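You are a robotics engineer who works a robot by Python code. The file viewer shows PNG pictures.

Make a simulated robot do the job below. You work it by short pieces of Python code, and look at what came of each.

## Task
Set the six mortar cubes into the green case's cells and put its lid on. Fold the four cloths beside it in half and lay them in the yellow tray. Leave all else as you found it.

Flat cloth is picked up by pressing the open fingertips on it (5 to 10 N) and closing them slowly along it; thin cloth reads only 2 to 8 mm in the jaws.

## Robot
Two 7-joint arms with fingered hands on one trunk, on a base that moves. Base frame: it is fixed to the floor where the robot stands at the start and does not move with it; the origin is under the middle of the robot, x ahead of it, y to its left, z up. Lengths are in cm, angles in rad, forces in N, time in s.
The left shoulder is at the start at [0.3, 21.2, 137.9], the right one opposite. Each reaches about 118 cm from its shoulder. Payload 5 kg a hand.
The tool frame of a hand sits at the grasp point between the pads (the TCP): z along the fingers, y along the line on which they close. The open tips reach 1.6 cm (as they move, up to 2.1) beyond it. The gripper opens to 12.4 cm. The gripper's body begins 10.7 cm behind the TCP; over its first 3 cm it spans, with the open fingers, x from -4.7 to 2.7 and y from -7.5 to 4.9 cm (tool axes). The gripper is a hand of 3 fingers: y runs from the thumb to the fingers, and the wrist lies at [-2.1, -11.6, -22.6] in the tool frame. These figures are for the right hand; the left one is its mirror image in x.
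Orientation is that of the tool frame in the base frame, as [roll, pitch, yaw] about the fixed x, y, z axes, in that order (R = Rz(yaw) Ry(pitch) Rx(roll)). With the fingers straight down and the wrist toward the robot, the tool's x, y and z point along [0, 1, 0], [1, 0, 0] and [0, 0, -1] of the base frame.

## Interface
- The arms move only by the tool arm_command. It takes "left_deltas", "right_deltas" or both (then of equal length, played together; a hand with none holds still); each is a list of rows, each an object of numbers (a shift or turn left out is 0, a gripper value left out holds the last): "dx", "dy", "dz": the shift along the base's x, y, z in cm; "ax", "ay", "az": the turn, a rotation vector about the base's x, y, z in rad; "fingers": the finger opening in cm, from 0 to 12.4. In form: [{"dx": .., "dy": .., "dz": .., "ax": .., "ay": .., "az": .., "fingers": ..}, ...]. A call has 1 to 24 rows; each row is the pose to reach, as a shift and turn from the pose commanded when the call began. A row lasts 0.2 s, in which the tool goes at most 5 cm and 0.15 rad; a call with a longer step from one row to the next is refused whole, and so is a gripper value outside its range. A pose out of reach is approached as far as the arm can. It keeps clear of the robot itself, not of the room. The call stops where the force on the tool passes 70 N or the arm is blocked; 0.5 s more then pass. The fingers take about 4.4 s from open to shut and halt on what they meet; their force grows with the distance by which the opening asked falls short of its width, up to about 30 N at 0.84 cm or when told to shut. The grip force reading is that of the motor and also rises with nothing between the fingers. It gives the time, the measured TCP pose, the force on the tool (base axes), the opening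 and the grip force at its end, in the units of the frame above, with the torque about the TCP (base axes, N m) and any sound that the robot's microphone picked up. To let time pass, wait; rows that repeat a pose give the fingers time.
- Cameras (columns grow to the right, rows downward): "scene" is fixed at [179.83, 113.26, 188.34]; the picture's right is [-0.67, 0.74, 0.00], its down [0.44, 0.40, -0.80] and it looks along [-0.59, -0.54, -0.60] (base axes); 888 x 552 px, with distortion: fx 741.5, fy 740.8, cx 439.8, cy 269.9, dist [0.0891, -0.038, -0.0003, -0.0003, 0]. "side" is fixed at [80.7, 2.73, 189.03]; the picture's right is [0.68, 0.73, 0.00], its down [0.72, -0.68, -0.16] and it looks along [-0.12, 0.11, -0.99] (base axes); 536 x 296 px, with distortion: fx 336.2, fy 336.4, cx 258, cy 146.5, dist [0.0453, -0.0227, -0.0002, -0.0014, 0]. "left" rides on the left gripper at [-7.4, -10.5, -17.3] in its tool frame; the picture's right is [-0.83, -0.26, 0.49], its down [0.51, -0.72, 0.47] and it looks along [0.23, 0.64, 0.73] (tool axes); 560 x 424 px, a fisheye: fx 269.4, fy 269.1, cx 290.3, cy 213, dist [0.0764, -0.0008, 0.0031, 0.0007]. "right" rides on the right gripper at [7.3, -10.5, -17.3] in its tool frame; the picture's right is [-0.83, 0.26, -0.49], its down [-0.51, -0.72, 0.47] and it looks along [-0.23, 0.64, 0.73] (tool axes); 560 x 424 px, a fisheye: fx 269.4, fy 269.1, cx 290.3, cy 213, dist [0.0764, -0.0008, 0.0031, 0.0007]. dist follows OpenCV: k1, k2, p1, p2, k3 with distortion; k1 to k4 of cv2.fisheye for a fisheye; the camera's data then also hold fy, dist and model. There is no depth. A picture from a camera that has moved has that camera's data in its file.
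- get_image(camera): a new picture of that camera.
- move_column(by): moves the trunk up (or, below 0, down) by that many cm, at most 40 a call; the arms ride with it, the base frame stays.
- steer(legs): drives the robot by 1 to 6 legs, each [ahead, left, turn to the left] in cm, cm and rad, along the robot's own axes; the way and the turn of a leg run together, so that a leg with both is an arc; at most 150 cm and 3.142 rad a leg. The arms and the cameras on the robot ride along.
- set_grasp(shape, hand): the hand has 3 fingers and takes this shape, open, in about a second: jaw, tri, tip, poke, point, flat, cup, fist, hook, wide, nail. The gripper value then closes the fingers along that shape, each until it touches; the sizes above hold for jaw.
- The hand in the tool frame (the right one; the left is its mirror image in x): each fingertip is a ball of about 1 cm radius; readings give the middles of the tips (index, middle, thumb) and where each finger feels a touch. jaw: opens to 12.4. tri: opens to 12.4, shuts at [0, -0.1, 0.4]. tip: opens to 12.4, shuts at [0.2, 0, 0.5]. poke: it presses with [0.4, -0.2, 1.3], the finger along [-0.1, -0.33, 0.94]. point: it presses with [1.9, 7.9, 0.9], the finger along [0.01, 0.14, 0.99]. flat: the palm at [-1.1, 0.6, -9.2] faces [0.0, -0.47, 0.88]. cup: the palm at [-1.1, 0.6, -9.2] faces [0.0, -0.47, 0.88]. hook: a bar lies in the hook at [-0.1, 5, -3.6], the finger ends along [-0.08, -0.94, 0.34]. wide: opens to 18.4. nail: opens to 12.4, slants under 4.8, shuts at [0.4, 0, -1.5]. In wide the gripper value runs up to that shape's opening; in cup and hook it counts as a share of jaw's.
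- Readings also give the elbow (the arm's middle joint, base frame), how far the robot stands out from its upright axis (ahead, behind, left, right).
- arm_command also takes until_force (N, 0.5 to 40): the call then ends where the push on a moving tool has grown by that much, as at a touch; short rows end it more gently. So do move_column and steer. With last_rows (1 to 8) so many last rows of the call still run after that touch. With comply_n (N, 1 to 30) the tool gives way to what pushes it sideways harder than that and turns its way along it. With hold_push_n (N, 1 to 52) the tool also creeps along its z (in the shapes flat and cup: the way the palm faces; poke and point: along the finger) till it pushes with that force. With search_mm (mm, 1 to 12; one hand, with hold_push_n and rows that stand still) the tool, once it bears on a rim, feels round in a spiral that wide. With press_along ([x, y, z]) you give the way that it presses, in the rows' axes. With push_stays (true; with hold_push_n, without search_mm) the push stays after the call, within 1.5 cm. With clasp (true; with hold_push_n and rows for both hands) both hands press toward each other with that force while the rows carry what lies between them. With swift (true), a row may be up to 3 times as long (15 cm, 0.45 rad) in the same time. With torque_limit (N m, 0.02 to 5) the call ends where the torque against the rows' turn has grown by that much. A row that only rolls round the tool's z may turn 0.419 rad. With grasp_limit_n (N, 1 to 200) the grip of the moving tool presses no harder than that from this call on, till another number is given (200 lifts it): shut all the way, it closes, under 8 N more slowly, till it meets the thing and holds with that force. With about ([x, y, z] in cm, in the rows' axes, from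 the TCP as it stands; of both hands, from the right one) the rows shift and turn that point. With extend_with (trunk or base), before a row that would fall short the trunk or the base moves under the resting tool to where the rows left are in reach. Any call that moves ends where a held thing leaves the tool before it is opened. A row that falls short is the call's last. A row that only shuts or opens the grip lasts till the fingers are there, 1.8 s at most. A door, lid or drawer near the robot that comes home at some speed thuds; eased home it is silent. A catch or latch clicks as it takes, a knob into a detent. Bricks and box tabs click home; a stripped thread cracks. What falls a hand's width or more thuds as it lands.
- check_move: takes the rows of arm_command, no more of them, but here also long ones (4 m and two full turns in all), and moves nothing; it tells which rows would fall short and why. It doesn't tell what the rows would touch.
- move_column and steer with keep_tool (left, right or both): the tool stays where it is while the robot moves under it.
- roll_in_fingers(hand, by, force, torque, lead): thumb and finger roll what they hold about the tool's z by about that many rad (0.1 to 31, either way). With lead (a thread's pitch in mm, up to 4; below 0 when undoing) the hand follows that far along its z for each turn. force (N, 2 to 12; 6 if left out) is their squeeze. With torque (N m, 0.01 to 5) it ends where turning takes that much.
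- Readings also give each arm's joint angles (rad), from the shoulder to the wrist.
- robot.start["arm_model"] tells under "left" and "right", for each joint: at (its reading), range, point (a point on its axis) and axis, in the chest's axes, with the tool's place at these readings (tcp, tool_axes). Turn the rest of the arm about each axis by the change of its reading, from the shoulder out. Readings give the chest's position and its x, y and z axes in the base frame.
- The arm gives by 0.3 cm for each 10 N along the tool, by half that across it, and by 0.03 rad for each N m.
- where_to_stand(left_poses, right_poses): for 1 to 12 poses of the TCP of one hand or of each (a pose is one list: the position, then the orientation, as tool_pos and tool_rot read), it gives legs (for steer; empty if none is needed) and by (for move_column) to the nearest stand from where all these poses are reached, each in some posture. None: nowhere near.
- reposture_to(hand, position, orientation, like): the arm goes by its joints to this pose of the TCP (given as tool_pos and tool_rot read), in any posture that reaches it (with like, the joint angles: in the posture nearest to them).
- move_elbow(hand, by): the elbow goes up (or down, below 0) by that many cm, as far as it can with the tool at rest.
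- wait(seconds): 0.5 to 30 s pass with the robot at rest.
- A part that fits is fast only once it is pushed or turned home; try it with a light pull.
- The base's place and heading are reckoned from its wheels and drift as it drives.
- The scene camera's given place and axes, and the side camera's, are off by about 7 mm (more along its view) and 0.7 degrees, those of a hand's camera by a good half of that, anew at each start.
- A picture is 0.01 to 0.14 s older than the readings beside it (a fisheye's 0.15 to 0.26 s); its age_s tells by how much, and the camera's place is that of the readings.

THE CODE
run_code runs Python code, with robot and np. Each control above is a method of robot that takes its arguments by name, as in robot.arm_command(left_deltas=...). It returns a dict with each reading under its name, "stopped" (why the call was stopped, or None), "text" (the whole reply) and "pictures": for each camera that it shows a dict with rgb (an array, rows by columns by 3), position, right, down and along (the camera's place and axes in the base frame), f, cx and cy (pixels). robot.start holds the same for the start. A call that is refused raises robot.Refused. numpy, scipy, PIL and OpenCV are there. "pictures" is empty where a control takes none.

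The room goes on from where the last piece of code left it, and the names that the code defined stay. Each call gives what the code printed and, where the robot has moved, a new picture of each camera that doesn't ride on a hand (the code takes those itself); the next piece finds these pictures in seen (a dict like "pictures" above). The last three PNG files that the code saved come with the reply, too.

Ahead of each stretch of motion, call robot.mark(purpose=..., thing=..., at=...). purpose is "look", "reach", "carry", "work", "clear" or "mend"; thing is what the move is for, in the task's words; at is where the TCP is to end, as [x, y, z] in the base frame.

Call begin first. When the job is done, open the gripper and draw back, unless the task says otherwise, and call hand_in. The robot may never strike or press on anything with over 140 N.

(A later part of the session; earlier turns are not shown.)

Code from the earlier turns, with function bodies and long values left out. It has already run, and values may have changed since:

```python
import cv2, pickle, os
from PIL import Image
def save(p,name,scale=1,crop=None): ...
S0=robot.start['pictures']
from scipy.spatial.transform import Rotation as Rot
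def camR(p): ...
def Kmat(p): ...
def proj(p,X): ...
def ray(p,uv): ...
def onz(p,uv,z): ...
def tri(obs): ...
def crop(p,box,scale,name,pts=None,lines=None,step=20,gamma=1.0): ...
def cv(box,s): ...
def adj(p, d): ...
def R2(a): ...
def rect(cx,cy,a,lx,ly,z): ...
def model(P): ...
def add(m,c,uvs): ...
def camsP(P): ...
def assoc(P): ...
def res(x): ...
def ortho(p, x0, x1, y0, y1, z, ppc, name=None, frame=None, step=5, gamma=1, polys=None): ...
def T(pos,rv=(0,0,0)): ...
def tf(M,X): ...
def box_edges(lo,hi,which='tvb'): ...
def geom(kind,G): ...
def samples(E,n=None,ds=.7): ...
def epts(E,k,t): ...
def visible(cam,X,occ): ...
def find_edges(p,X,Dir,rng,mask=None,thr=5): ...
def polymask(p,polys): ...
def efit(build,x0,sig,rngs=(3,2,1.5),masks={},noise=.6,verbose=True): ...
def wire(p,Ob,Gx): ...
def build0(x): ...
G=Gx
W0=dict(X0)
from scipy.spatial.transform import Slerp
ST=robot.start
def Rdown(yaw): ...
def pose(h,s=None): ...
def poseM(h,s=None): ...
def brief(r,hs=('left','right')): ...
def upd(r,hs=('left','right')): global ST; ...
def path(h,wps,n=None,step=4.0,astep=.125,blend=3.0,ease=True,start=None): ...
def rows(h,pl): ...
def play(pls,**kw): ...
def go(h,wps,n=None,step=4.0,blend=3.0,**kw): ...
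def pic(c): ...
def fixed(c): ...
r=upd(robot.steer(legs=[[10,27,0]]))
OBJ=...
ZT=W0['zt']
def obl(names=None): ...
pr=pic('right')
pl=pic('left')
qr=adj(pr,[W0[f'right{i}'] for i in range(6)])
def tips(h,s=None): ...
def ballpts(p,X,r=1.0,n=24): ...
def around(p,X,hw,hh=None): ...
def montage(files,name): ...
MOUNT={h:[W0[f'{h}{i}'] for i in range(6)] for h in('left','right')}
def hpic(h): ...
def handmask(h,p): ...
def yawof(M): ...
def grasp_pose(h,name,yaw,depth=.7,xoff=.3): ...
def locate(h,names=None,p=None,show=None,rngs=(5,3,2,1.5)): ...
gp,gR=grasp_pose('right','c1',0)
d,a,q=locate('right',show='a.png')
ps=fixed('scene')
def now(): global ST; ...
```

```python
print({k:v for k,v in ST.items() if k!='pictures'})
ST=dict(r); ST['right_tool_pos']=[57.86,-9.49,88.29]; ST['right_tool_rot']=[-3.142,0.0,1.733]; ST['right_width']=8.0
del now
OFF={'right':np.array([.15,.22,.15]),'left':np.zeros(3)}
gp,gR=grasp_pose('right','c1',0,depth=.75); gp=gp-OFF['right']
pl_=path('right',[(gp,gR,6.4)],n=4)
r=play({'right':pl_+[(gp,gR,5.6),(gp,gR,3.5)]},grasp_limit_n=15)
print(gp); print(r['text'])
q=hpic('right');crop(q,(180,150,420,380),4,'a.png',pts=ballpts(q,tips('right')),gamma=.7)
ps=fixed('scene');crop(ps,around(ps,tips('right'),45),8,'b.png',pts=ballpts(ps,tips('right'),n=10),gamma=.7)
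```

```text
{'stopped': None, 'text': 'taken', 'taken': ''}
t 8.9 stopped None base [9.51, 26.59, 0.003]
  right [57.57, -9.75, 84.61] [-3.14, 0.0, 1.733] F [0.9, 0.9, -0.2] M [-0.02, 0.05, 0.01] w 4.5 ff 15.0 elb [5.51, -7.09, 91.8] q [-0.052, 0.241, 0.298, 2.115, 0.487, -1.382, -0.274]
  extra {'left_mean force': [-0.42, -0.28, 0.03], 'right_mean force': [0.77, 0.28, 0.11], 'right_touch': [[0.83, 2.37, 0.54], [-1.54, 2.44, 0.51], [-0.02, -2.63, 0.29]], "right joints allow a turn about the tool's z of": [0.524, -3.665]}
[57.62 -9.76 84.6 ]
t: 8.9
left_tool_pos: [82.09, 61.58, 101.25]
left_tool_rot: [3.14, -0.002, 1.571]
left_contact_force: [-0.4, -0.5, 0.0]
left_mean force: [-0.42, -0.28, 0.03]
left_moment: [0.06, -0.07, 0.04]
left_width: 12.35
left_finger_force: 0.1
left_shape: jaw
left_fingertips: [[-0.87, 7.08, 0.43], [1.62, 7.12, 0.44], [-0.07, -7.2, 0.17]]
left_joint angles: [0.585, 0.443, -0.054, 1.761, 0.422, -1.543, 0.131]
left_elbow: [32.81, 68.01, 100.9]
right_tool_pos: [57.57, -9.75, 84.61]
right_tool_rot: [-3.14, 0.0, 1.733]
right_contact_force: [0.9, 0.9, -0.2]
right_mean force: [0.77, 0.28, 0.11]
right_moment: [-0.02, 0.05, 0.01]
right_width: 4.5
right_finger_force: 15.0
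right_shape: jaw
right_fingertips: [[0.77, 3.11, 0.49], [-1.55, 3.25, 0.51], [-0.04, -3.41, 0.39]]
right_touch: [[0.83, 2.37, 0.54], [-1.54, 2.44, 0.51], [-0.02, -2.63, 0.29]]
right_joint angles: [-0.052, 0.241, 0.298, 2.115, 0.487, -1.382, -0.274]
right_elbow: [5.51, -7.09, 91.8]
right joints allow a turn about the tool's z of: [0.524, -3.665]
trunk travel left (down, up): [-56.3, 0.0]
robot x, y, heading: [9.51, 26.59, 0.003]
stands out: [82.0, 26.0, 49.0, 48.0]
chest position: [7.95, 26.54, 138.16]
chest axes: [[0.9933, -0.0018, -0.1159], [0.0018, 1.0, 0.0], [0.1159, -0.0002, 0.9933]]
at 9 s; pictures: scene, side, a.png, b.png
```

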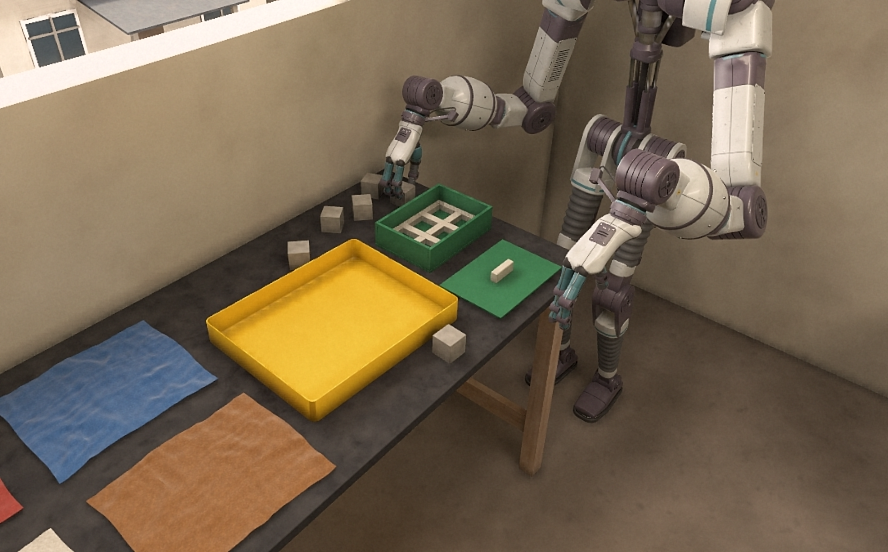

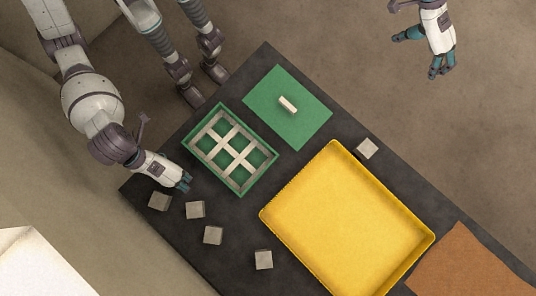

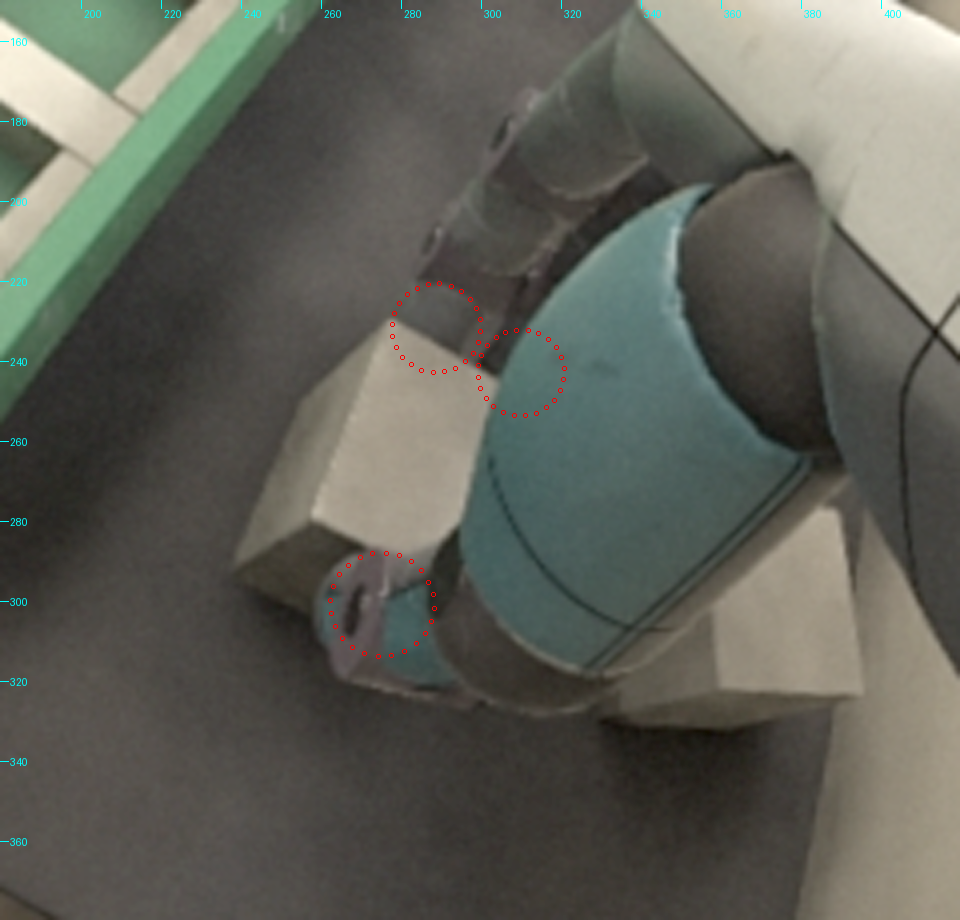

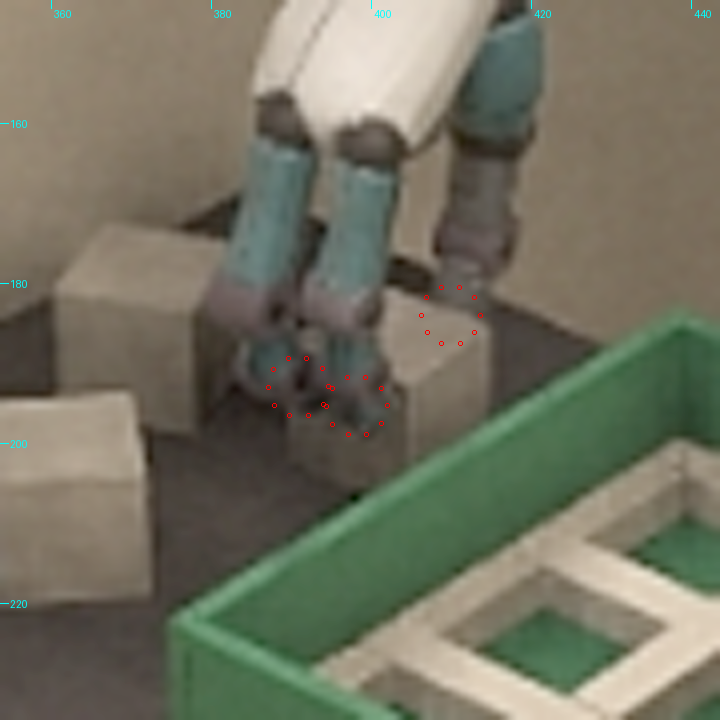

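```python
HELD={}
def cellM(i,j,zb):  # cube frame with its bottom zb above the table
    return OBJ['case'][1]@T((i*G['pitch'],j*G['pitch']/2,zb+G['cs']/2))
def take(h,name):
    Mt=poseM(h);Mt[:3,3]+=OFF[h];M=np.linalg.inv(Mt)@OBJ[name][1]
    t=np.array(ST[h+'_touch']) if h+'_touch' in ST else None
    # square the cube to the fingers
    Rq=np.round(M[:3,:3]);M[:3,:3]=Rq
    if t is not None and len(t)>=2 and t[:,1].min()<0<t[:,1].max(): M[1,3]=(t[t[:,1]>0,1].mean()+t[t[:,1]<0,1].mean())/2
    M[:3,:3]=Rot.from_euler('xyz',[np.pi,0,np.pi/2]).inv().as_matrix()  # cube axes: x along tool y, z up
    HELD[h]=(name,M);del OBJ[name];print('held',M[:3,3])
def tool_for(h,Mobj):
    M=Mobj@np.linalg.inv(HELD[h][1]);return M[:3,3]-OFF[h],Rot.from_matrix(M[:3,:3])
def measure(h,show=None,names=None,rngs=(6,3,2,1.5),usefixed=True):
    """fit true tool offset and the held thing's place in the tool; update OFF, HELD"""
    p=hpic(h);tp=pose(h)[0];Mt=poseM(h);Mh=HELD[h][1];kind='lid' if HELD[h][0]=='lid' else 'cubeall'
    F={c:fixed(c) for c in('scene',)} if usefixed else {}
    def parts(x):
        D=T((0,0,0),[x['a'],x['b'],x['c']]);D[:3,3]=tp-D[:3,:3]@tp+[x['x'],x['y'],x['z']]
        q=dict(p);q['position']=tf(D,p['position'])[0]
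        for k in('right','down','along'): q[k]=D[:3,:3]@p[k]
        Mh2=Mh@T((x['hx'],x['hy'],x['hz']),(x['ha'],x['hb'],x['hc']))
        return q,Mh2,D@Mt@Mh2
    def build(x):
        q,Mh2,Mw=parts(x);return dict({h:q},**F),[(k,M,[h]) for k,M,_ in obl(names)]+[(kind,Mw,None)],G
    x0=dict(x=OFF[h][0],y=OFF[h][1],z=OFF[h][2],a=0,b=0,c=0,hx=0,hy=0,hz=0,ha=0,hb=0,hc=0)
    sg=dict(x=.4,y=.4,z=.4,a=.01,b=.01,c=.01,hx=.08,hy=.12,hz=.12,ha=.02,hb=.02,hc=.03)
    mk=[(560,150),(420,150),(380,130),(340,135),(300,172),(282,215),(280,228),(300,243),(292,284),(262,282),(254,305),(262,325),(335,332),(392,268),(410,330),(470,360),(490,424),(560,424)]
    if h=='left': mk=[(581-x,y+5) for x,y in mk]
    masks={h:polymask(p,[mk])}
    for c,f in F.items():
        m=np.zeros(f['rgb'].shape[:2],np.uint8)
        for t_ in tips(h):
            a_,b_=proj(f,[t_,t_+[0,0,8]]).astype(int);cv2.line(m,tuple(map(int,a_)),tuple(map(int,b_)),1,12)
        masks[c]=m>0
    x=efit(build,x0,sg,rngs=rngs,masks=masks)
    q,Mh2,Mw=parts(x);print({k:round(float(v),3) for k,v in x.items()})
    Mc=np.linalg.inv(OBJ['case'][1])@Mw;print('in case frame',Mc[:3,3],np.round(Rot.from_matrix(Mc[:3,:3]).as_rotvec(),3).tolist())
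    if show:
        Ob=build(x)[1];bx=(150,150,370,370) if h=='right' else (210,150,430,370)
        if kind=='lid': bx=(0,0,560,424)
        crop(q,bx,4 if kind!='lid' else 2,'t1.png',pts=wire(q,Ob,G),gamma=.8);fl=['t1.png']
        for c,f in F.items(): crop(f,around(f,Mw[:3,3],40 if kind!='lid' else 80),8 if kind!='lid' else 4,'t2.png',pts=wire(f,Ob,G)[::2],gamma=.7);fl.append('t2.png')
        montage(fl,show)
    return Mw
take('right','c1')
p0,R0=pose('right')
p1,R1=tool_for('right',cellM(0,-1,3.5))
robot.mark(purpose='carry',thing='mortar cube',at=(p1-[0,0,2.5]).round(1).tolist())
go('right',[([p0[0],p0[1],94.3],R0),([p1[0],p1[1],94.3],R1),(p1,R1)],step=3,blend=2.2)
Mw=measure('right','a.png')
```

```text
held [-0.32 -0.11  2.16]
t 11.9 stopped None base [9.51, 26.59, 0.003]
  right [63.91, 4.06, 88.09] [3.14, 0.0, 1.653] F [0.0, -0.1, -2.8] M [0.02, -0.03, 0.01] w 4.4 ff 14.8 elb [13.1, -5.02, 91.21] q [0.11, 0.222, -0.04, 2.135, 0.201, -1.457, 0.08]
  extra {'right_touch': [[0.94, 2.4, 0.46], [-1.68, 2.4, 0.53], [0.01, -2.65, 0.29]], "right joints allow a turn about the tool's z of": [2.094, -4.014]}
fit {'right': (626, 0.19), 'scene': (30, 0.15)}
{'x': 0.185, 'y': 0.091, 'z': 0.131, 'a': 0.001, 'b': 0.002, 'c': 0.001, 'hx': -0.184, 'hy': -0.041, 'hz': -0.06, 'ha': 0.004, 'hb': -0.006, 'hc': 0.005}
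in case frame [-0.18 -3.9   5.86] [0.005, -0.006, 0.012]
at 12 s; pictures: scene, side, a.png
```

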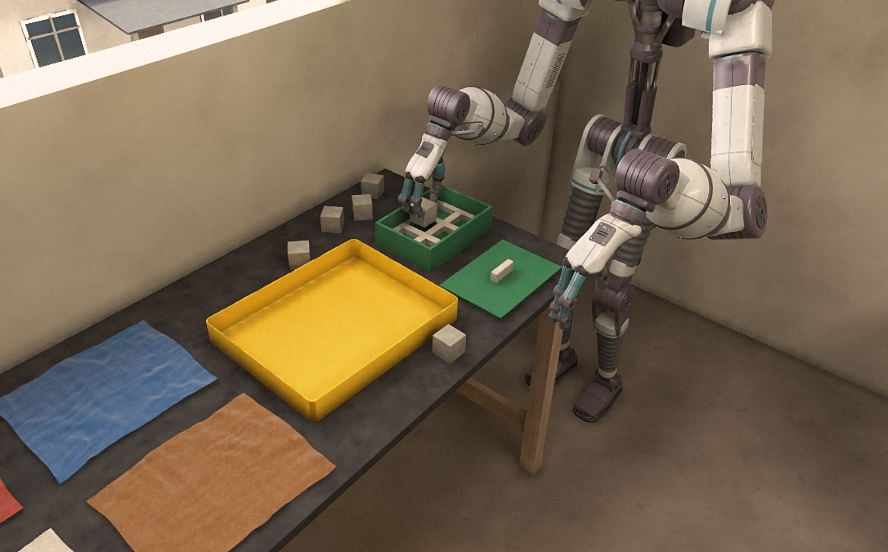

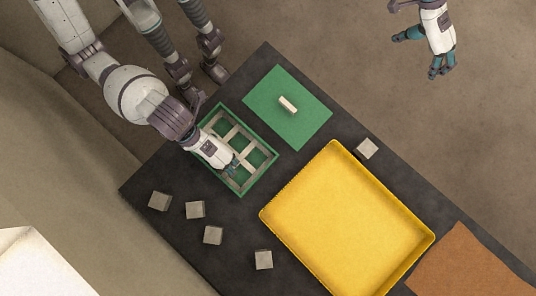

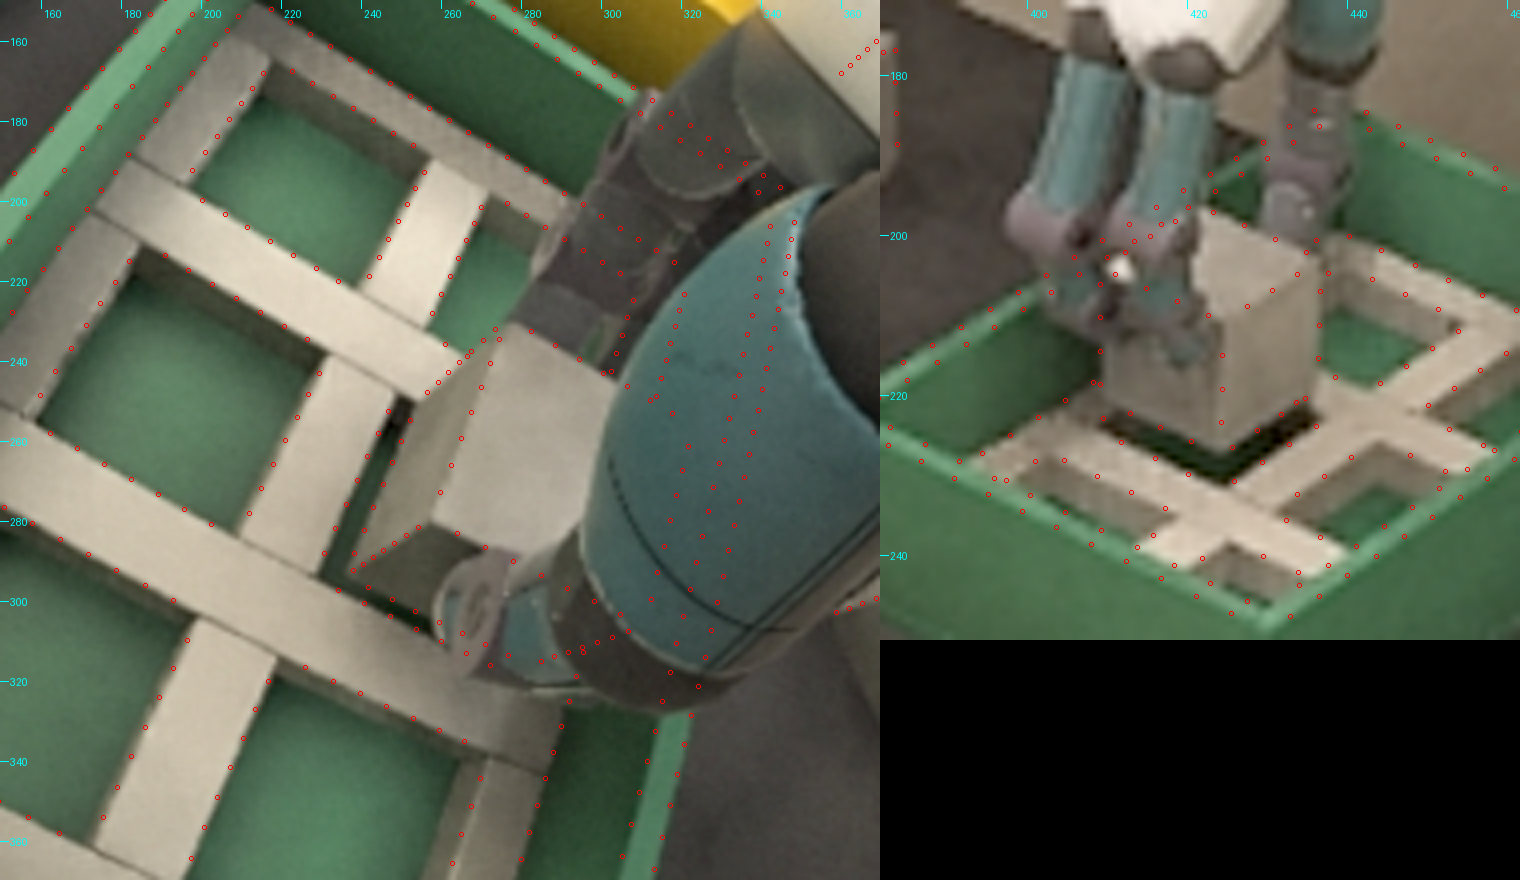

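```python
def corr(h,Mw,Mtarget):
    """told pose that brings the held thing from Mw (true, now) to Mtarget"""
    M=Mtarget@np.linalg.inv(Mw)@poseM(h);return M[:3,3],Rot.from_matrix(M[:3,:3])
pa,Ra=corr('right',Mw,cellM(0,-1,3.0)); pb,Rb=corr('right',Mw,cellM(0,-1,.6))
z0=pose('right')[0][2]
r=play({'right':[(pa,Ra,None)]+[(pa+(pb-pa)*t,Rb,None) for t in(.15,.4,.65,.85,1)]},until_force=5)
print('went down',z0-pose('right')[0][2])
Mw=measure('right','a.png')
```

```text
t 14.2 stopped stopped in row 6 (right hand): the force on the tool changed by as much as was asked; the commanded pose now lies on the row's line, as far along as the tool got base [9.51, 26.59, 0.003]
  right [64.09, 4.33, 85.53] [-3.133, 0.009, 1.639] F [-0.2, 0.4, -1.9] M [-0.01, -0.04, -0.02] w 4.35 ff 15.0 elb [12.5, -4.5, 91.0] q [0.096, 0.211, -0.056, 2.093, 0.169, -1.414, 0.089]
  extra {'right_touch': [[0.93, 2.41, 0.49], [-1.61, 2.36, 0.5], [-0.02, -2.66, 0.41]], "right joints allow a turn about the tool's z of": [0.524, -4.014], 'stopped in row 6 (right hand)': "the force on the tool changed by as much as was asked; the commanded pose now lies on the row's line, as far along as the tool got"}
went down 2.5600000000000023
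fit {'right': (568, 0.21), 'scene': (24, 0.58)}
{'x': 0.136, 'y': 0.024, 'z': 0.143, 'a': 0.002, 'b': 0.001, 'c': 0.0, 'hx': -0.083, 'hy': -0.11, 'hz': -0.197, 'ha': -0.003, 'hb': -0.015, 'hc': 0.004}
in case frame [ 0.04 -3.79  3.18] [-0.011, -0.006, -0.003]
at 14 s; pictures: scene, side, a.png
```

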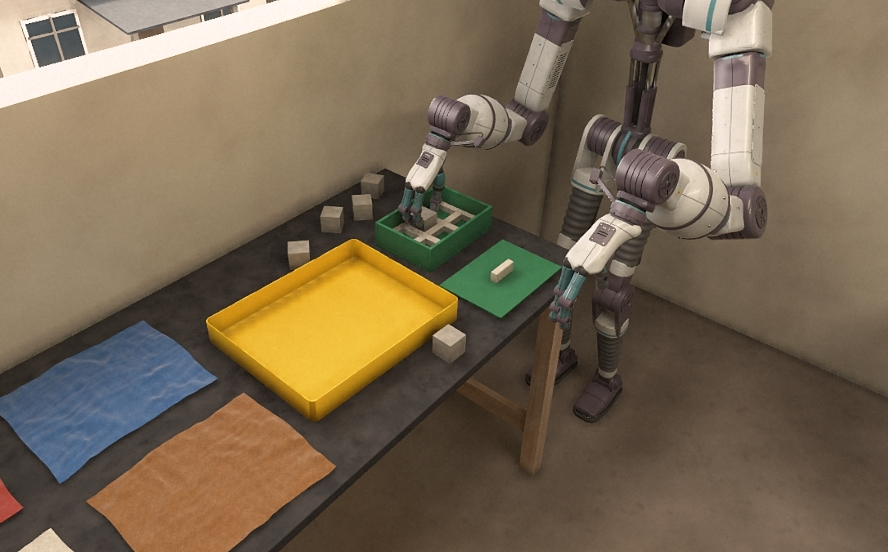

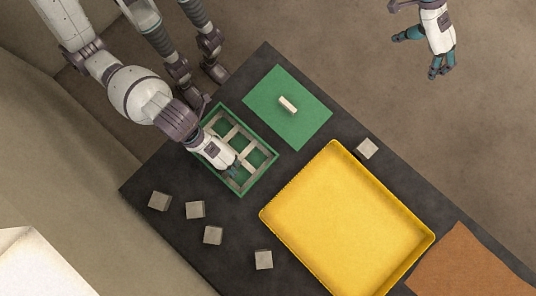

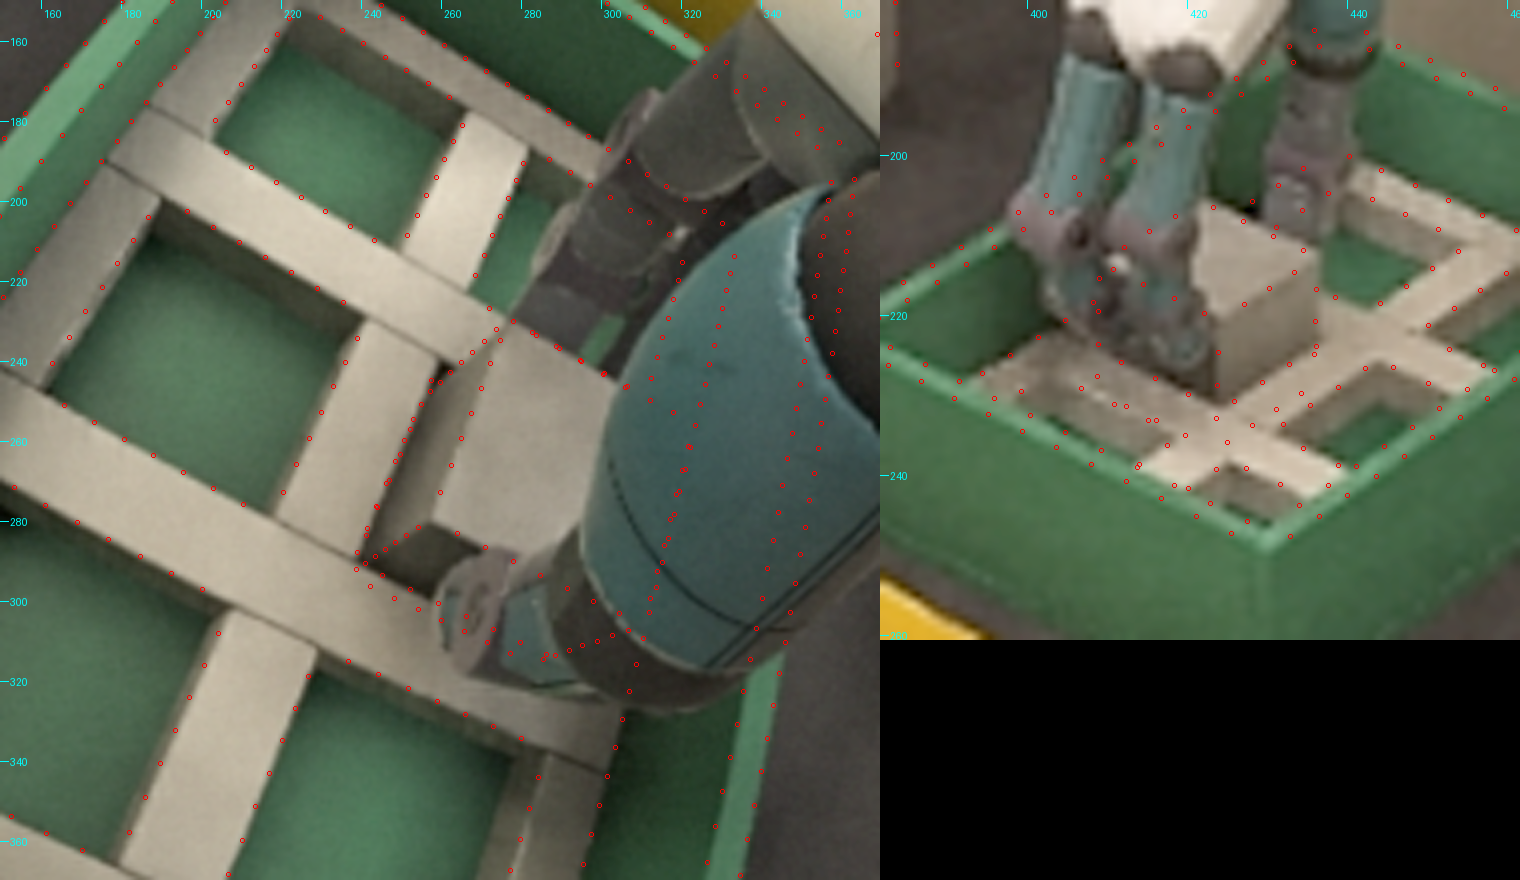

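```python
Mt=poseM('right');Mt[:3,3]+=[.15,.05,.14];Mi=np.linalg.inv(Mt)
def intool(p,uv,x):
    o=tf(Mi,p['position'])[0];d=ray(p,uv)@Mi[:3,:3].T;t=(x-o[0])/d[:,0];return o+d*t[:,None]
q=hpic('right');ps=fixed('scene')
bx=around(ps,Mw[:3,3],40);f=cv(bx[:2],8)
print('middle PIP, DIP',intool(ps,f((1080-880,235),(1108-880,305)),-.6))
print('index PIP',intool(ps,f((1190-880,240)),1.9))
print('index PIP, DIP hand cam',intool(q,[(305,181),(288,210)],2.0))
print('thumb IP',intool(q,[(268.5,303)],1.3))
print(ST['right_fingertips'])
E,B=geom('cubeall',G);ki,ti=samples(E);X=tf(Mw,epts(E,ki,ti)[0]);v=visible(q['position'],X,[(Mw,B)]);print([round(v[ki==k].mean(),1) for k in range(12)])
pd=fixed('side');crop(pd,around(pd,Mw[:3,3],40),10,'a.png',pts=ballpts(pd,tips('right'),n=8),gamma=.7)
```

```text
middle PIP, DIP [[-0.6   5.81 -3.93]
 [-0.6   4.48 -0.69]]
index PIP [[ 1.9   3.55 -3.73]]
index PIP, DIP hand cam [[ 2.    6.   -2.8 ]
 [ 2.    3.63 -1.07]]
thumb IP [[ 1.3  -4.98 -2.1 ]]
[[0.98, 3.06, 0.53], [-1.55, 3.25, 0.51], [-0.04, -3.41, 0.39]]
[np.float64(1.0), np.float64(0.0), np.float64(1.0), np.float64(1.0), np.float64(0.0), np.float64(0.0), np.float64(1.0), np.float64(1.0), np.float64(1.0), np.float64(1.0), np.float64(1.0), np.float64(1.0)]
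at 14 s; pictures: a.png
```

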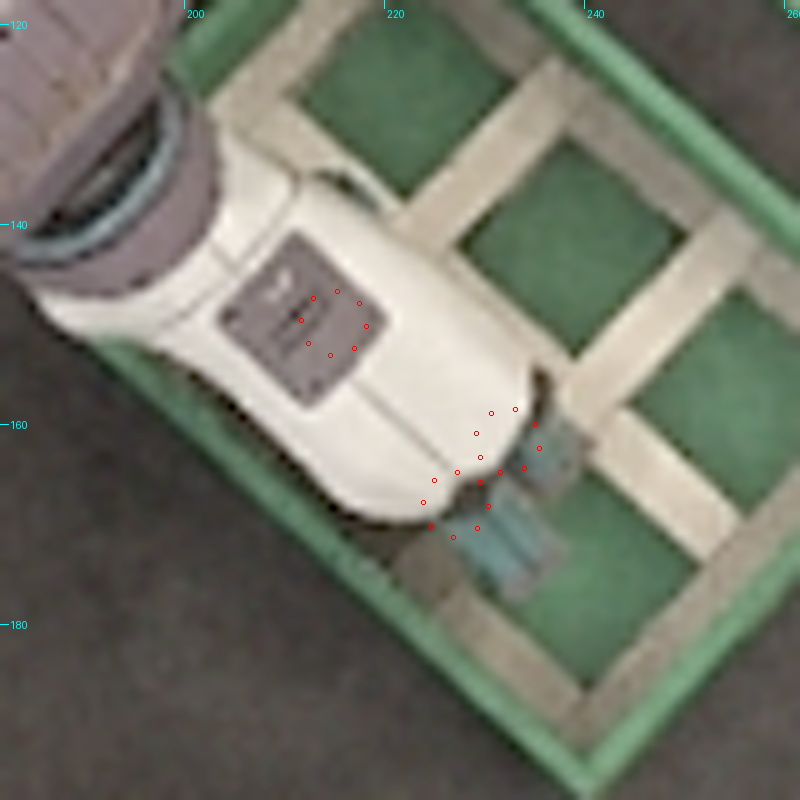

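```python
OBJ['c1']=('cube',cellM(0,-1,.8))
OFF['right']=np.array([.15,.13,.15])
p0,R0=pose('right')
robot.mark(purpose='clear',thing='mortar cube',at=[p0[0],p0[1],91.0])
play({'right':[(p0,R0,5.8),(p0+[0,0,1.2],R0,6.6),(p0+[0,-.2,3.6],R0,7.0)]})
gp,gR=grasp_pose('right','c3',-.6,depth=.85); gp=gp-OFF['right']
robot.mark(purpose='reach',thing='mortar cube',at=gp.round(1).tolist())
mid=Slerp([0,1],Rot.concatenate([R0,gR]))
pl_=path('right',[(p0+[.5,-2,6],mid(.1),7.0),(gp+[0,0,6.5],gR,7.0),(gp,gR,6.8)],step=3.5,blend=2.5)
r=play({'right':pl_+[(gp,gR,5.6),(gp,gR,3.5)]},grasp_limit_n=12)
d,a,q=locate('right',show='a.png')
```

```text
t 16.7 stopped None base [9.51, 26.59, 0.003]
  right [64.09, 4.05, 89.07] [-3.133, 0.007, 1.638] F [-0.1, 0.0, -0.2] M [0.0, -0.03, 0.0] w 6.98 ff 0.0 elb [14.11, -4.97, 91.2] q [0.131, 0.222, -0.047, 2.143, 0.185, -1.497, 0.096]
  extra {"right joints allow a turn about the tool's z of": [1.92, -4.014]}
t 21.0 stopped None base [9.51, 26.59, 0.003]
  right [69.82, -12.58, 84.51] [3.138, -0.001, 0.918] F [-0.3, 0.1, 0.3] M [-0.03, -0.05, 0.0] w 4.46 ff 12.5 elb [17.81, -4.4, 91.6] q [0.209, 0.195, 0.115, 1.895, -0.148, -1.452, 0.545]
  extra {'left_mean force': [-0.24, -0.21, 0.29], 'right_mean force': [0.0, 0.06, -0.23], 'right_touch': [[0.88, 2.49, 0.61], [-1.49, 2.54, 0.56], [0.0, -2.44, 0.4]], "right joints allow a turn about the tool's z of": [3.316, -4.189]}
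fit {'right': (291, 0.28)}
true-told {'x': 0.012, 'y': 0.057, 'z': 0.133, 'a': -0.002, 'b': 0.002, 'c': -0.003}
at 21 s; pictures: scene, side, a.png
```

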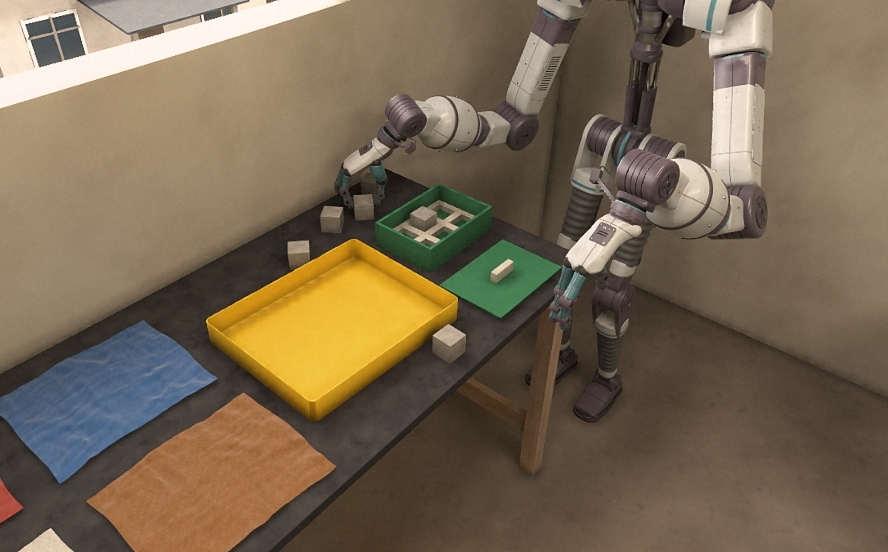

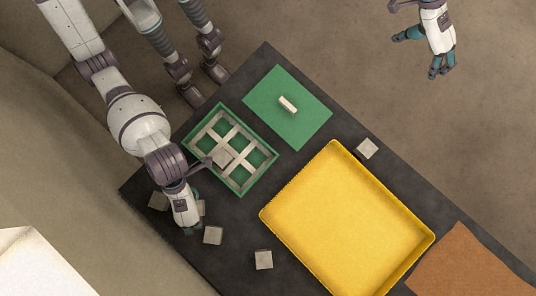

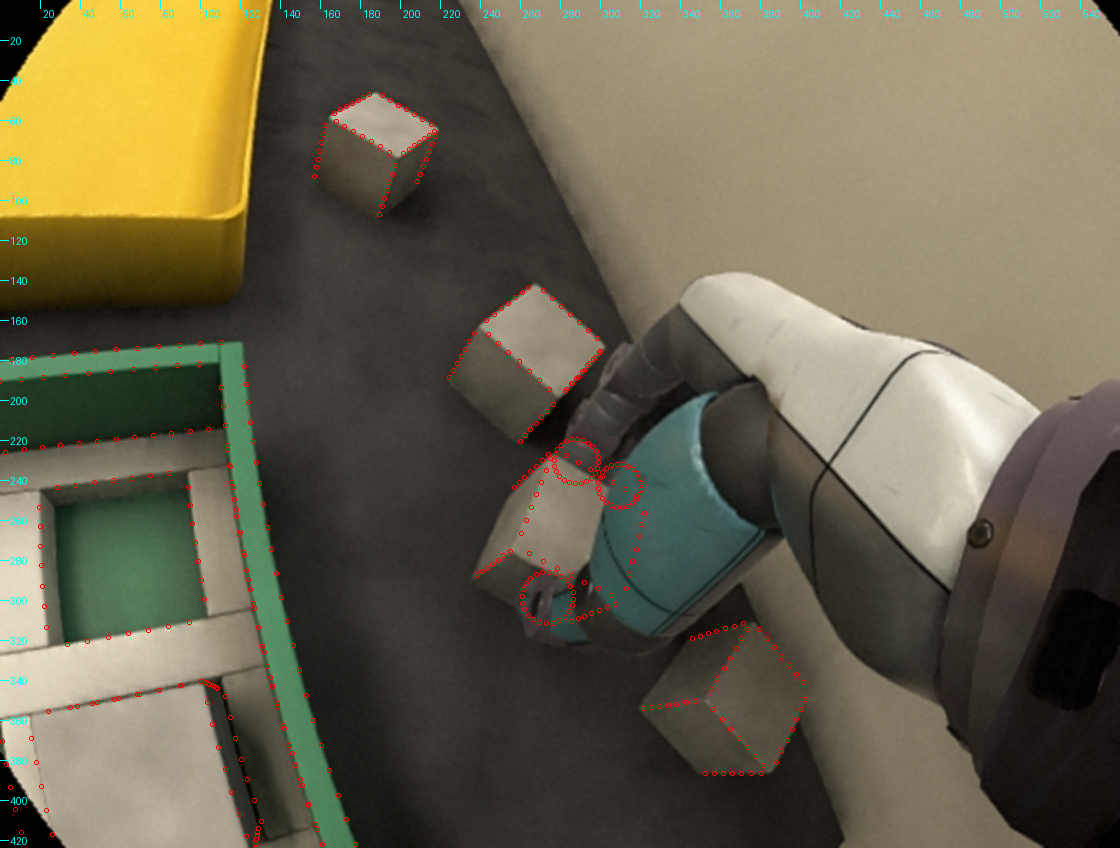

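```python
def carry(h,i,j,yaw=0,zb=3.4,zc=94.3,shift=(0,0)):
    p0,R0=pose(h);Mg=cellM(i,j,zb)@T((shift[0],shift[1],0),(0,0,yaw));p1,R1=tool_for(h,Mg)
    robot.mark(purpose='carry',thing='mortar cube',at=(p1-[0,0,2.5 if i==0 else 1.1]).round(1).tolist())
    go(h,[([p0[0],p0[1],zc],R0),([p1[0],p1[1],zc],R1),(p1,R1)],step=3.3,blend=2.2)
OFF['right']=d; take('right','c3'); OFF['right']=np.array([.08,.05,.1])
carry('right',0,1)
Mw=measure('right','a.png')
```

```text
held [-0.19  0.04  2.05]
t 24.2 stopped None base [9.51, 26.59, 0.003]
  right [63.31, 11.53, 87.89] [3.14, 0.001, 1.647] F [0.0, 0.2, -2.7] M [-0.01, -0.02, 0.0] w 4.42 ff 11.9 elb [14.2, -4.81, 91.19] q [0.134, 0.23, -0.229, 2.147, 0.093, -1.47, 0.248]
  extra {'right_touch': [[0.92, 2.43, 0.53], [-1.69, 2.53, 0.48], [0.05, -2.51, 0.38]], "right joints allow a turn about the tool's z of": [1.92, -4.189]}
fit {'right': (505, 0.15), 'scene': (31, 0.35)}
{'x': 0.148, 'y': -0.073, 'z': 0.249, 'a': 0.001, 'b': 0.002, 'c': 0.001, 'hx': -0.179, 'hy': 0.034, 'hz': -0.107, 'ha': 0.001, 'hb': 0.005, 'hc': -0.017}
in case frame [-0.11  3.64  5.85] [0.0, 0.005, -0.015]
at 24 s; pictures: scene, side, a.png
```

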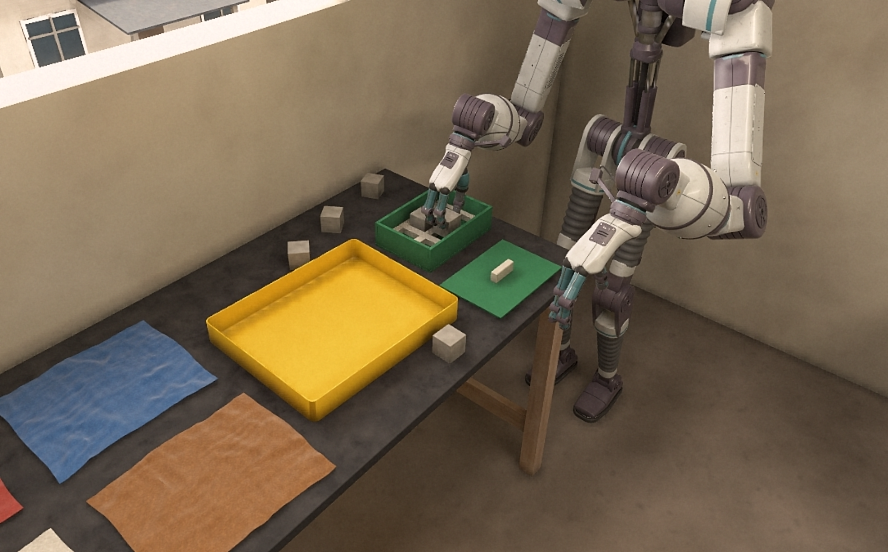

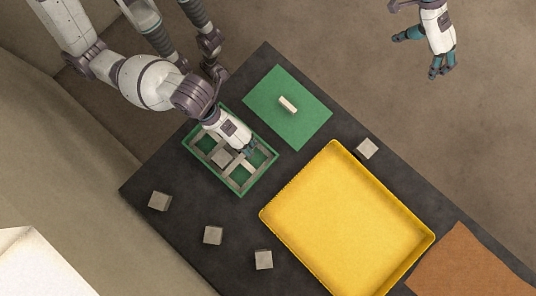

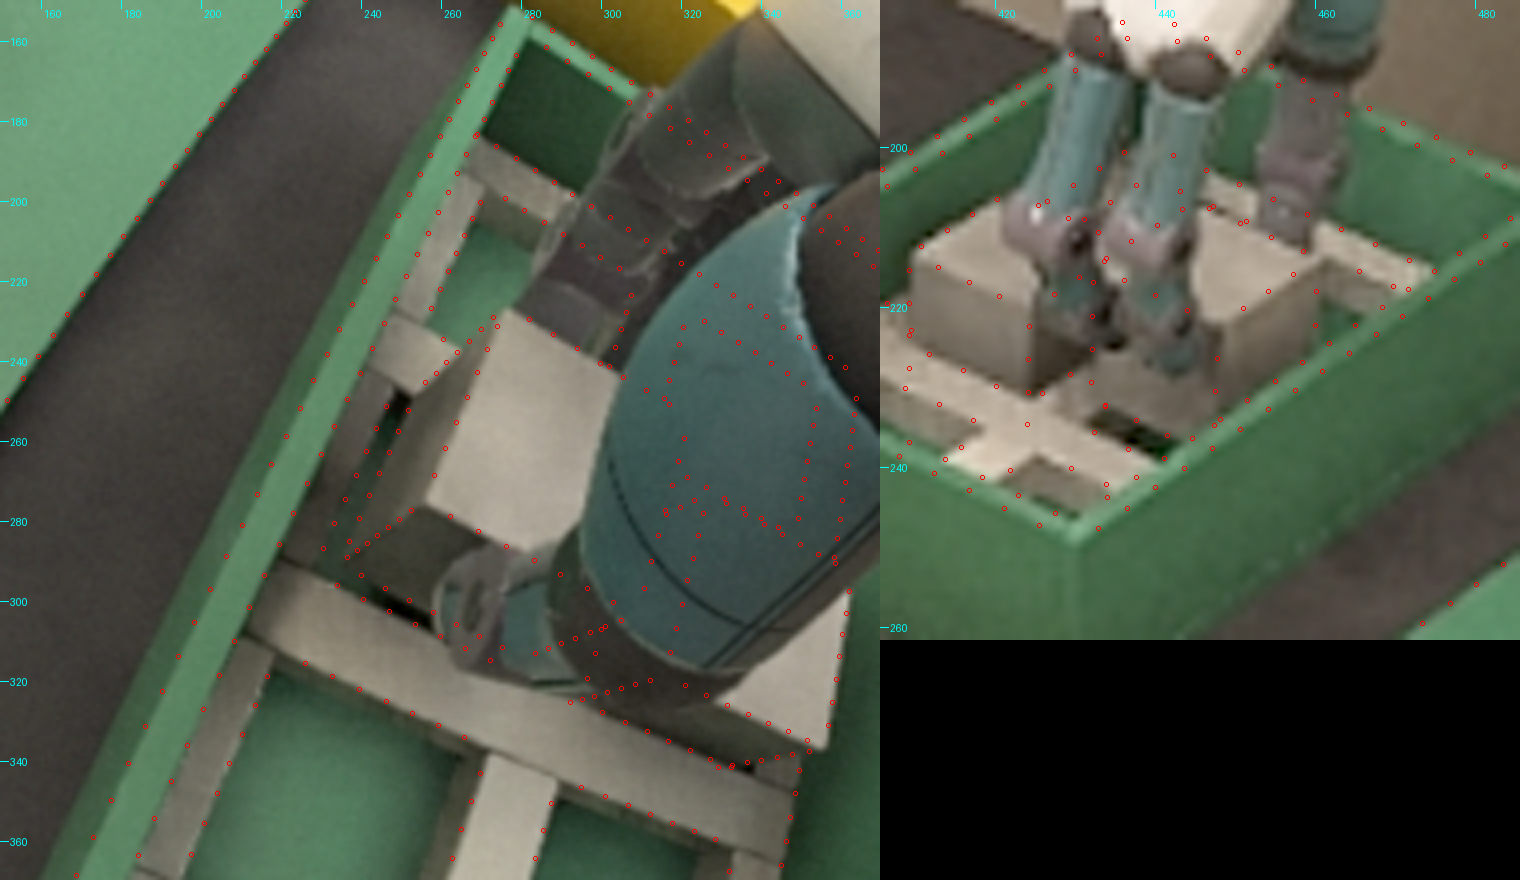

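```python
pa,Ra=corr('right',Mw,cellM(0,1,3.0)); pb,Rb=corr('right',Mw,cellM(0,1,.7))
z0=pose('right')[0][2]
r=play({'right':[(pa,Ra,None)]+[(pa+(pb-pa)*t,Rb,None) for t in(.15,.4,.65,.85,1)]},until_force=4)
dn=z0-pose('right')[0][2]; print('went down',dn)
assert dn>2.2
OBJ['c3']=('cube',cellM(0,1,.8))
def leave(h,w=6.6):
    p0,R0=pose(h)
    robot.mark(purpose='clear',thing='mortar cube',at=[p0[0],p0[1],89.5])
    play({h:[(p0,R0,5.6),(p0+[0,0,1.2],R0,w-.3),(np.r_[p0[:2],89.3],R0,w)]})
def reach(h,name,yaw,depth,w=6.6,close=True,lim=12,zc=91):
    p0,R0=pose(h);gp,gR=grasp_pose(h,name,yaw,depth=depth);gp=gp-OFF[h]
    robot.mark(purpose='reach',thing='mortar cube',at=gp.round(1).tolist())
    mid=Slerp([0,1],Rot.concatenate([R0,gR]));u=(gp-p0)*[1,1,0];u/=np.linalg.norm(u)
    pl_=path(h,[(np.r_[(p0+2*u)[:2],max(zc,p0[2]-1)],mid(.1),w),(np.r_[gp[:2],zc],gR,w),(gp,gR,w)],step=3.5,blend=2.3)
    return play({h:pl_+([(gp,gR,5.5),(gp,gR,3.5)] if close else [])},grasp_limit_n=lim)
leave('right',6.3)
OFF['right']=np.array([.03,.08,.15])
reach('right','c2',-1.1,.6,w=6.3,close=False)
d,a,q=locate('right',show='a.png')
ps=fixed('scene');crop(ps,around(ps,tips('right'),45),8,'b.png',pts=ballpts(ps,tips('right'),n=10),gamma=.7)
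Mt=poseM('right');Mt[:3,3]+=d;print('cube in tool',(np.linalg.inv(Mt)@OBJ['c2'][1])[:3,3])
```

```text
t 25.8 stopped None base [9.51, 26.59, 0.003]
  right [63.42, 11.58, 85.36] [3.138, 0.0, 1.663] F [-0.8, 0.2, 0.0] M [-0.03, -0.02, -0.02] w 4.43 ff 11.4 elb [13.2, -5.0, 91.2] q [0.112, 0.236, -0.232, 2.105, 0.096, -1.403, 0.237]
  extra {'right_touch': [[0.86, 2.45, 0.53], [-1.63, 2.52, 0.53], [-0.03, -2.47, 0.43]], "right joints allow a turn about the tool's z of": [0.698, -4.189]}
went down 2.530000000000001
t 27.7 stopped None base [9.51, 26.59, 0.003]
  right [63.39, 11.58, 89.15] [3.138, 0.0, 1.662] F [-0.1, 0.2, -0.3] M [-0.01, -0.04, -0.02] w 6.16 ff 0.1 elb [15.0, -5.0, 91.39] q [0.15, 0.236, -0.227, 2.162, 0.11, -1.497, 0.239]
  extra {"right joints allow a turn about the tool's z of": [1.745, -4.189]}
t 30.9 stopped None base [9.51, 26.59, 0.003]
  right [60.56, -18.8, 84.73] [-3.141, 0.003, 0.484] F [0.3, 0.4, -0.1] M [-0.06, 0.03, -0.04] w 6.18 ff 0.1 elb [12.4, -5.19, 91.1] q [0.094, 0.208, 0.188, 2.018, -0.302, -1.63, 0.859]
  extra {"right joints allow a turn about the tool's z of": [3.316, -4.712]}
fit {'right': (106, 0.23)}
true-told {'x': -0.095, 'y': 0.106, 'z': 0.032, 'a': 0.007, 'b': 0.004, 'c': -0.003}
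cube in tool [-0.19  0.07  2.16]
at 31 s; pictures: scene, side, a.png, b.png
```

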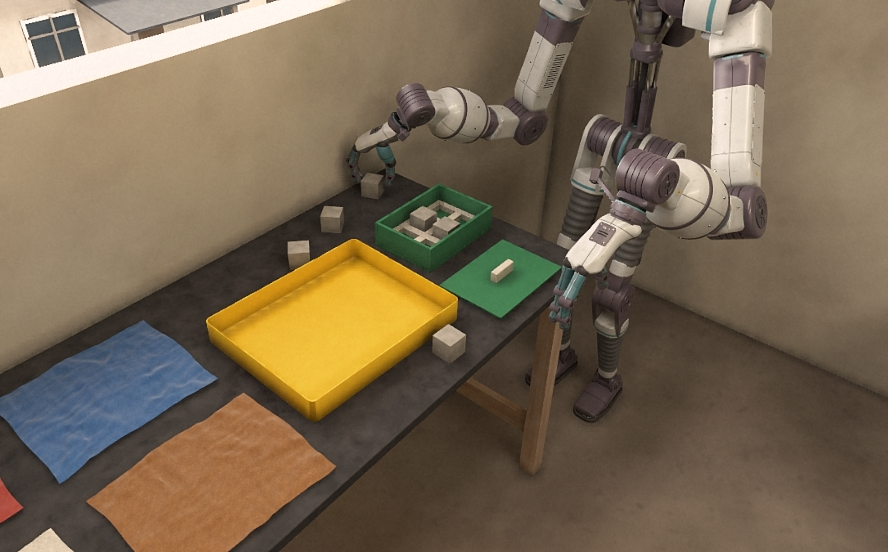

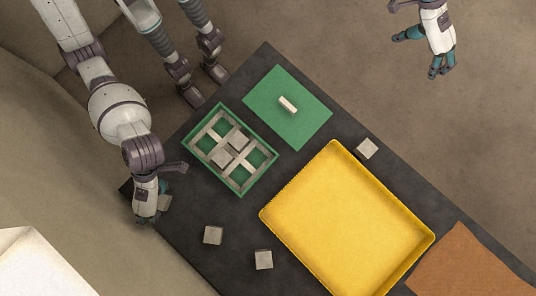

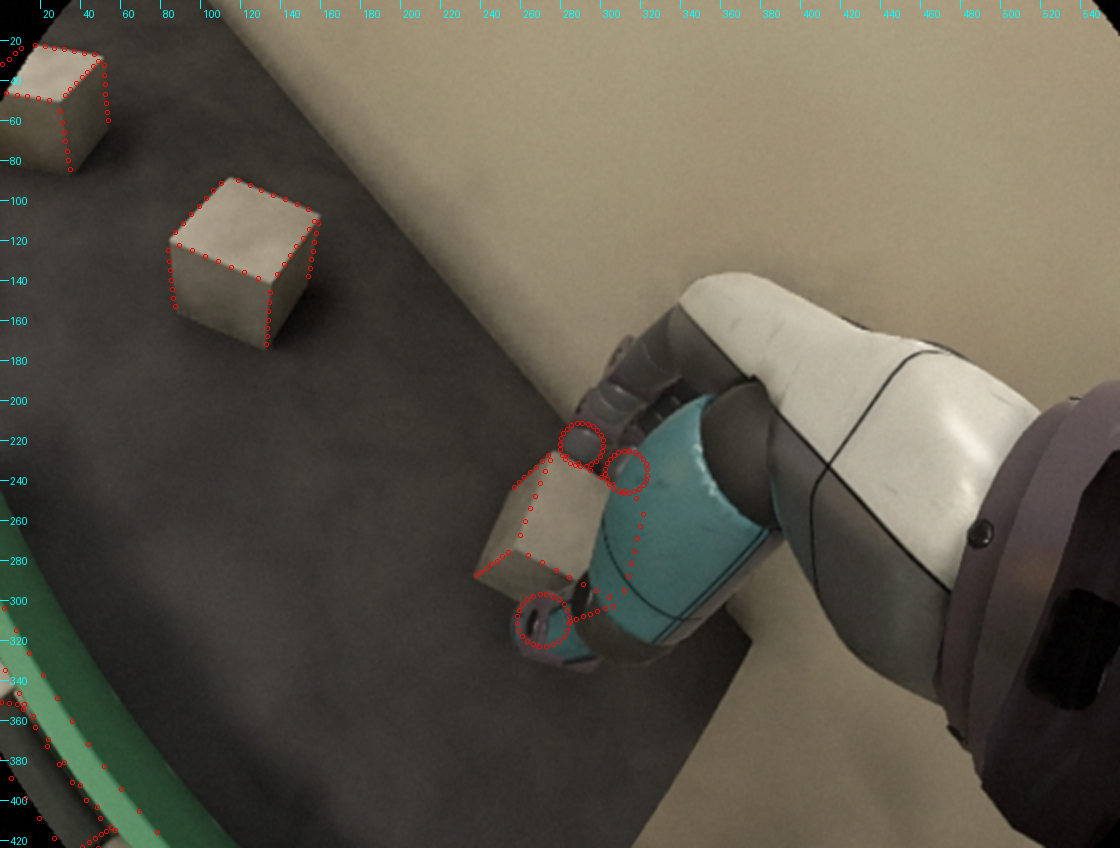

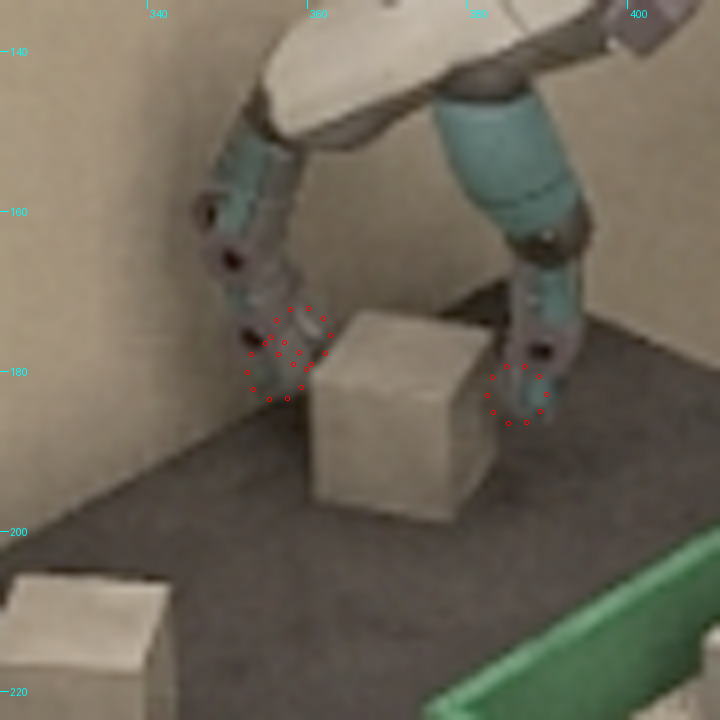

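```python
p0,R0=pose('right');p1=p0+[0,0,.1]
play({'right':[(p1,R0,5.5),(p1,R0,3.5)]},grasp_limit_n=10)
OFF['right']=d; take('right','c2'); OFF['right']=np.array([.2,.08,.15])
carry('right',-1,-1,shift=(.15,0))
Mw=measure('right','a.png')
```

```text
t 32.4 stopped None base [9.51, 26.59, 0.003]
  right [60.57, -18.79, 84.84] [-3.141, 0.003, 0.485] F [0.3, 1.1, -0.1] M [-0.12, 0.01, -0.04] w 4.74 ff 10.1 elb [12.4, -5.19, 91.1] q [0.096, 0.208, 0.187, 2.019, -0.302, -1.632, 0.857]
  extra {'right_touch': [[0.94, 2.61, 0.51], [-1.53, 2.54, 0.5], [0.04, -2.41, 0.33]], "right joints allow a turn about the tool's z of": [3.316, -4.712]}
held [-0.21  0.08  2.27]
t 36.1 stopped None base [9.51, 26.59, 0.003]
  right [56.43, 3.55, 88.13] [3.136, -0.001, 1.638] F [0.3, 0.3, -3.0] M [-0.03, 0.02, -0.02] w 4.61 ff 9.7 elb [6.03, -11.21, 93.1] q [-0.051, 0.36, -0.077, 2.29, 0.23, -1.421, 0.232]
  extra {'right_touch': [[0.88, 2.52, 0.54], [-1.62, 2.56, 0.54], [-0.02, -2.39, 0.35]], "right joints allow a turn about the tool's z of": [0.873, -4.189]}
fit {'right': (532, 0.15), 'scene': (30, 0.12)}
{'x': 0.269, 'y': 0.122, 'z': 0.333, 'a': -0.002, 'b': 0.003, 'c': 0.001, 'hx': -0.233, 'hy': 0.042, 'hz': -0.37, 'ha': 0.033, 'hb': 0.005, 'hc': -0.024}
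in case frame [-7.44 -3.63  5.68] [0.031, 0.002, -0.032]
at 36 s; pictures: scene, side, a.png
```

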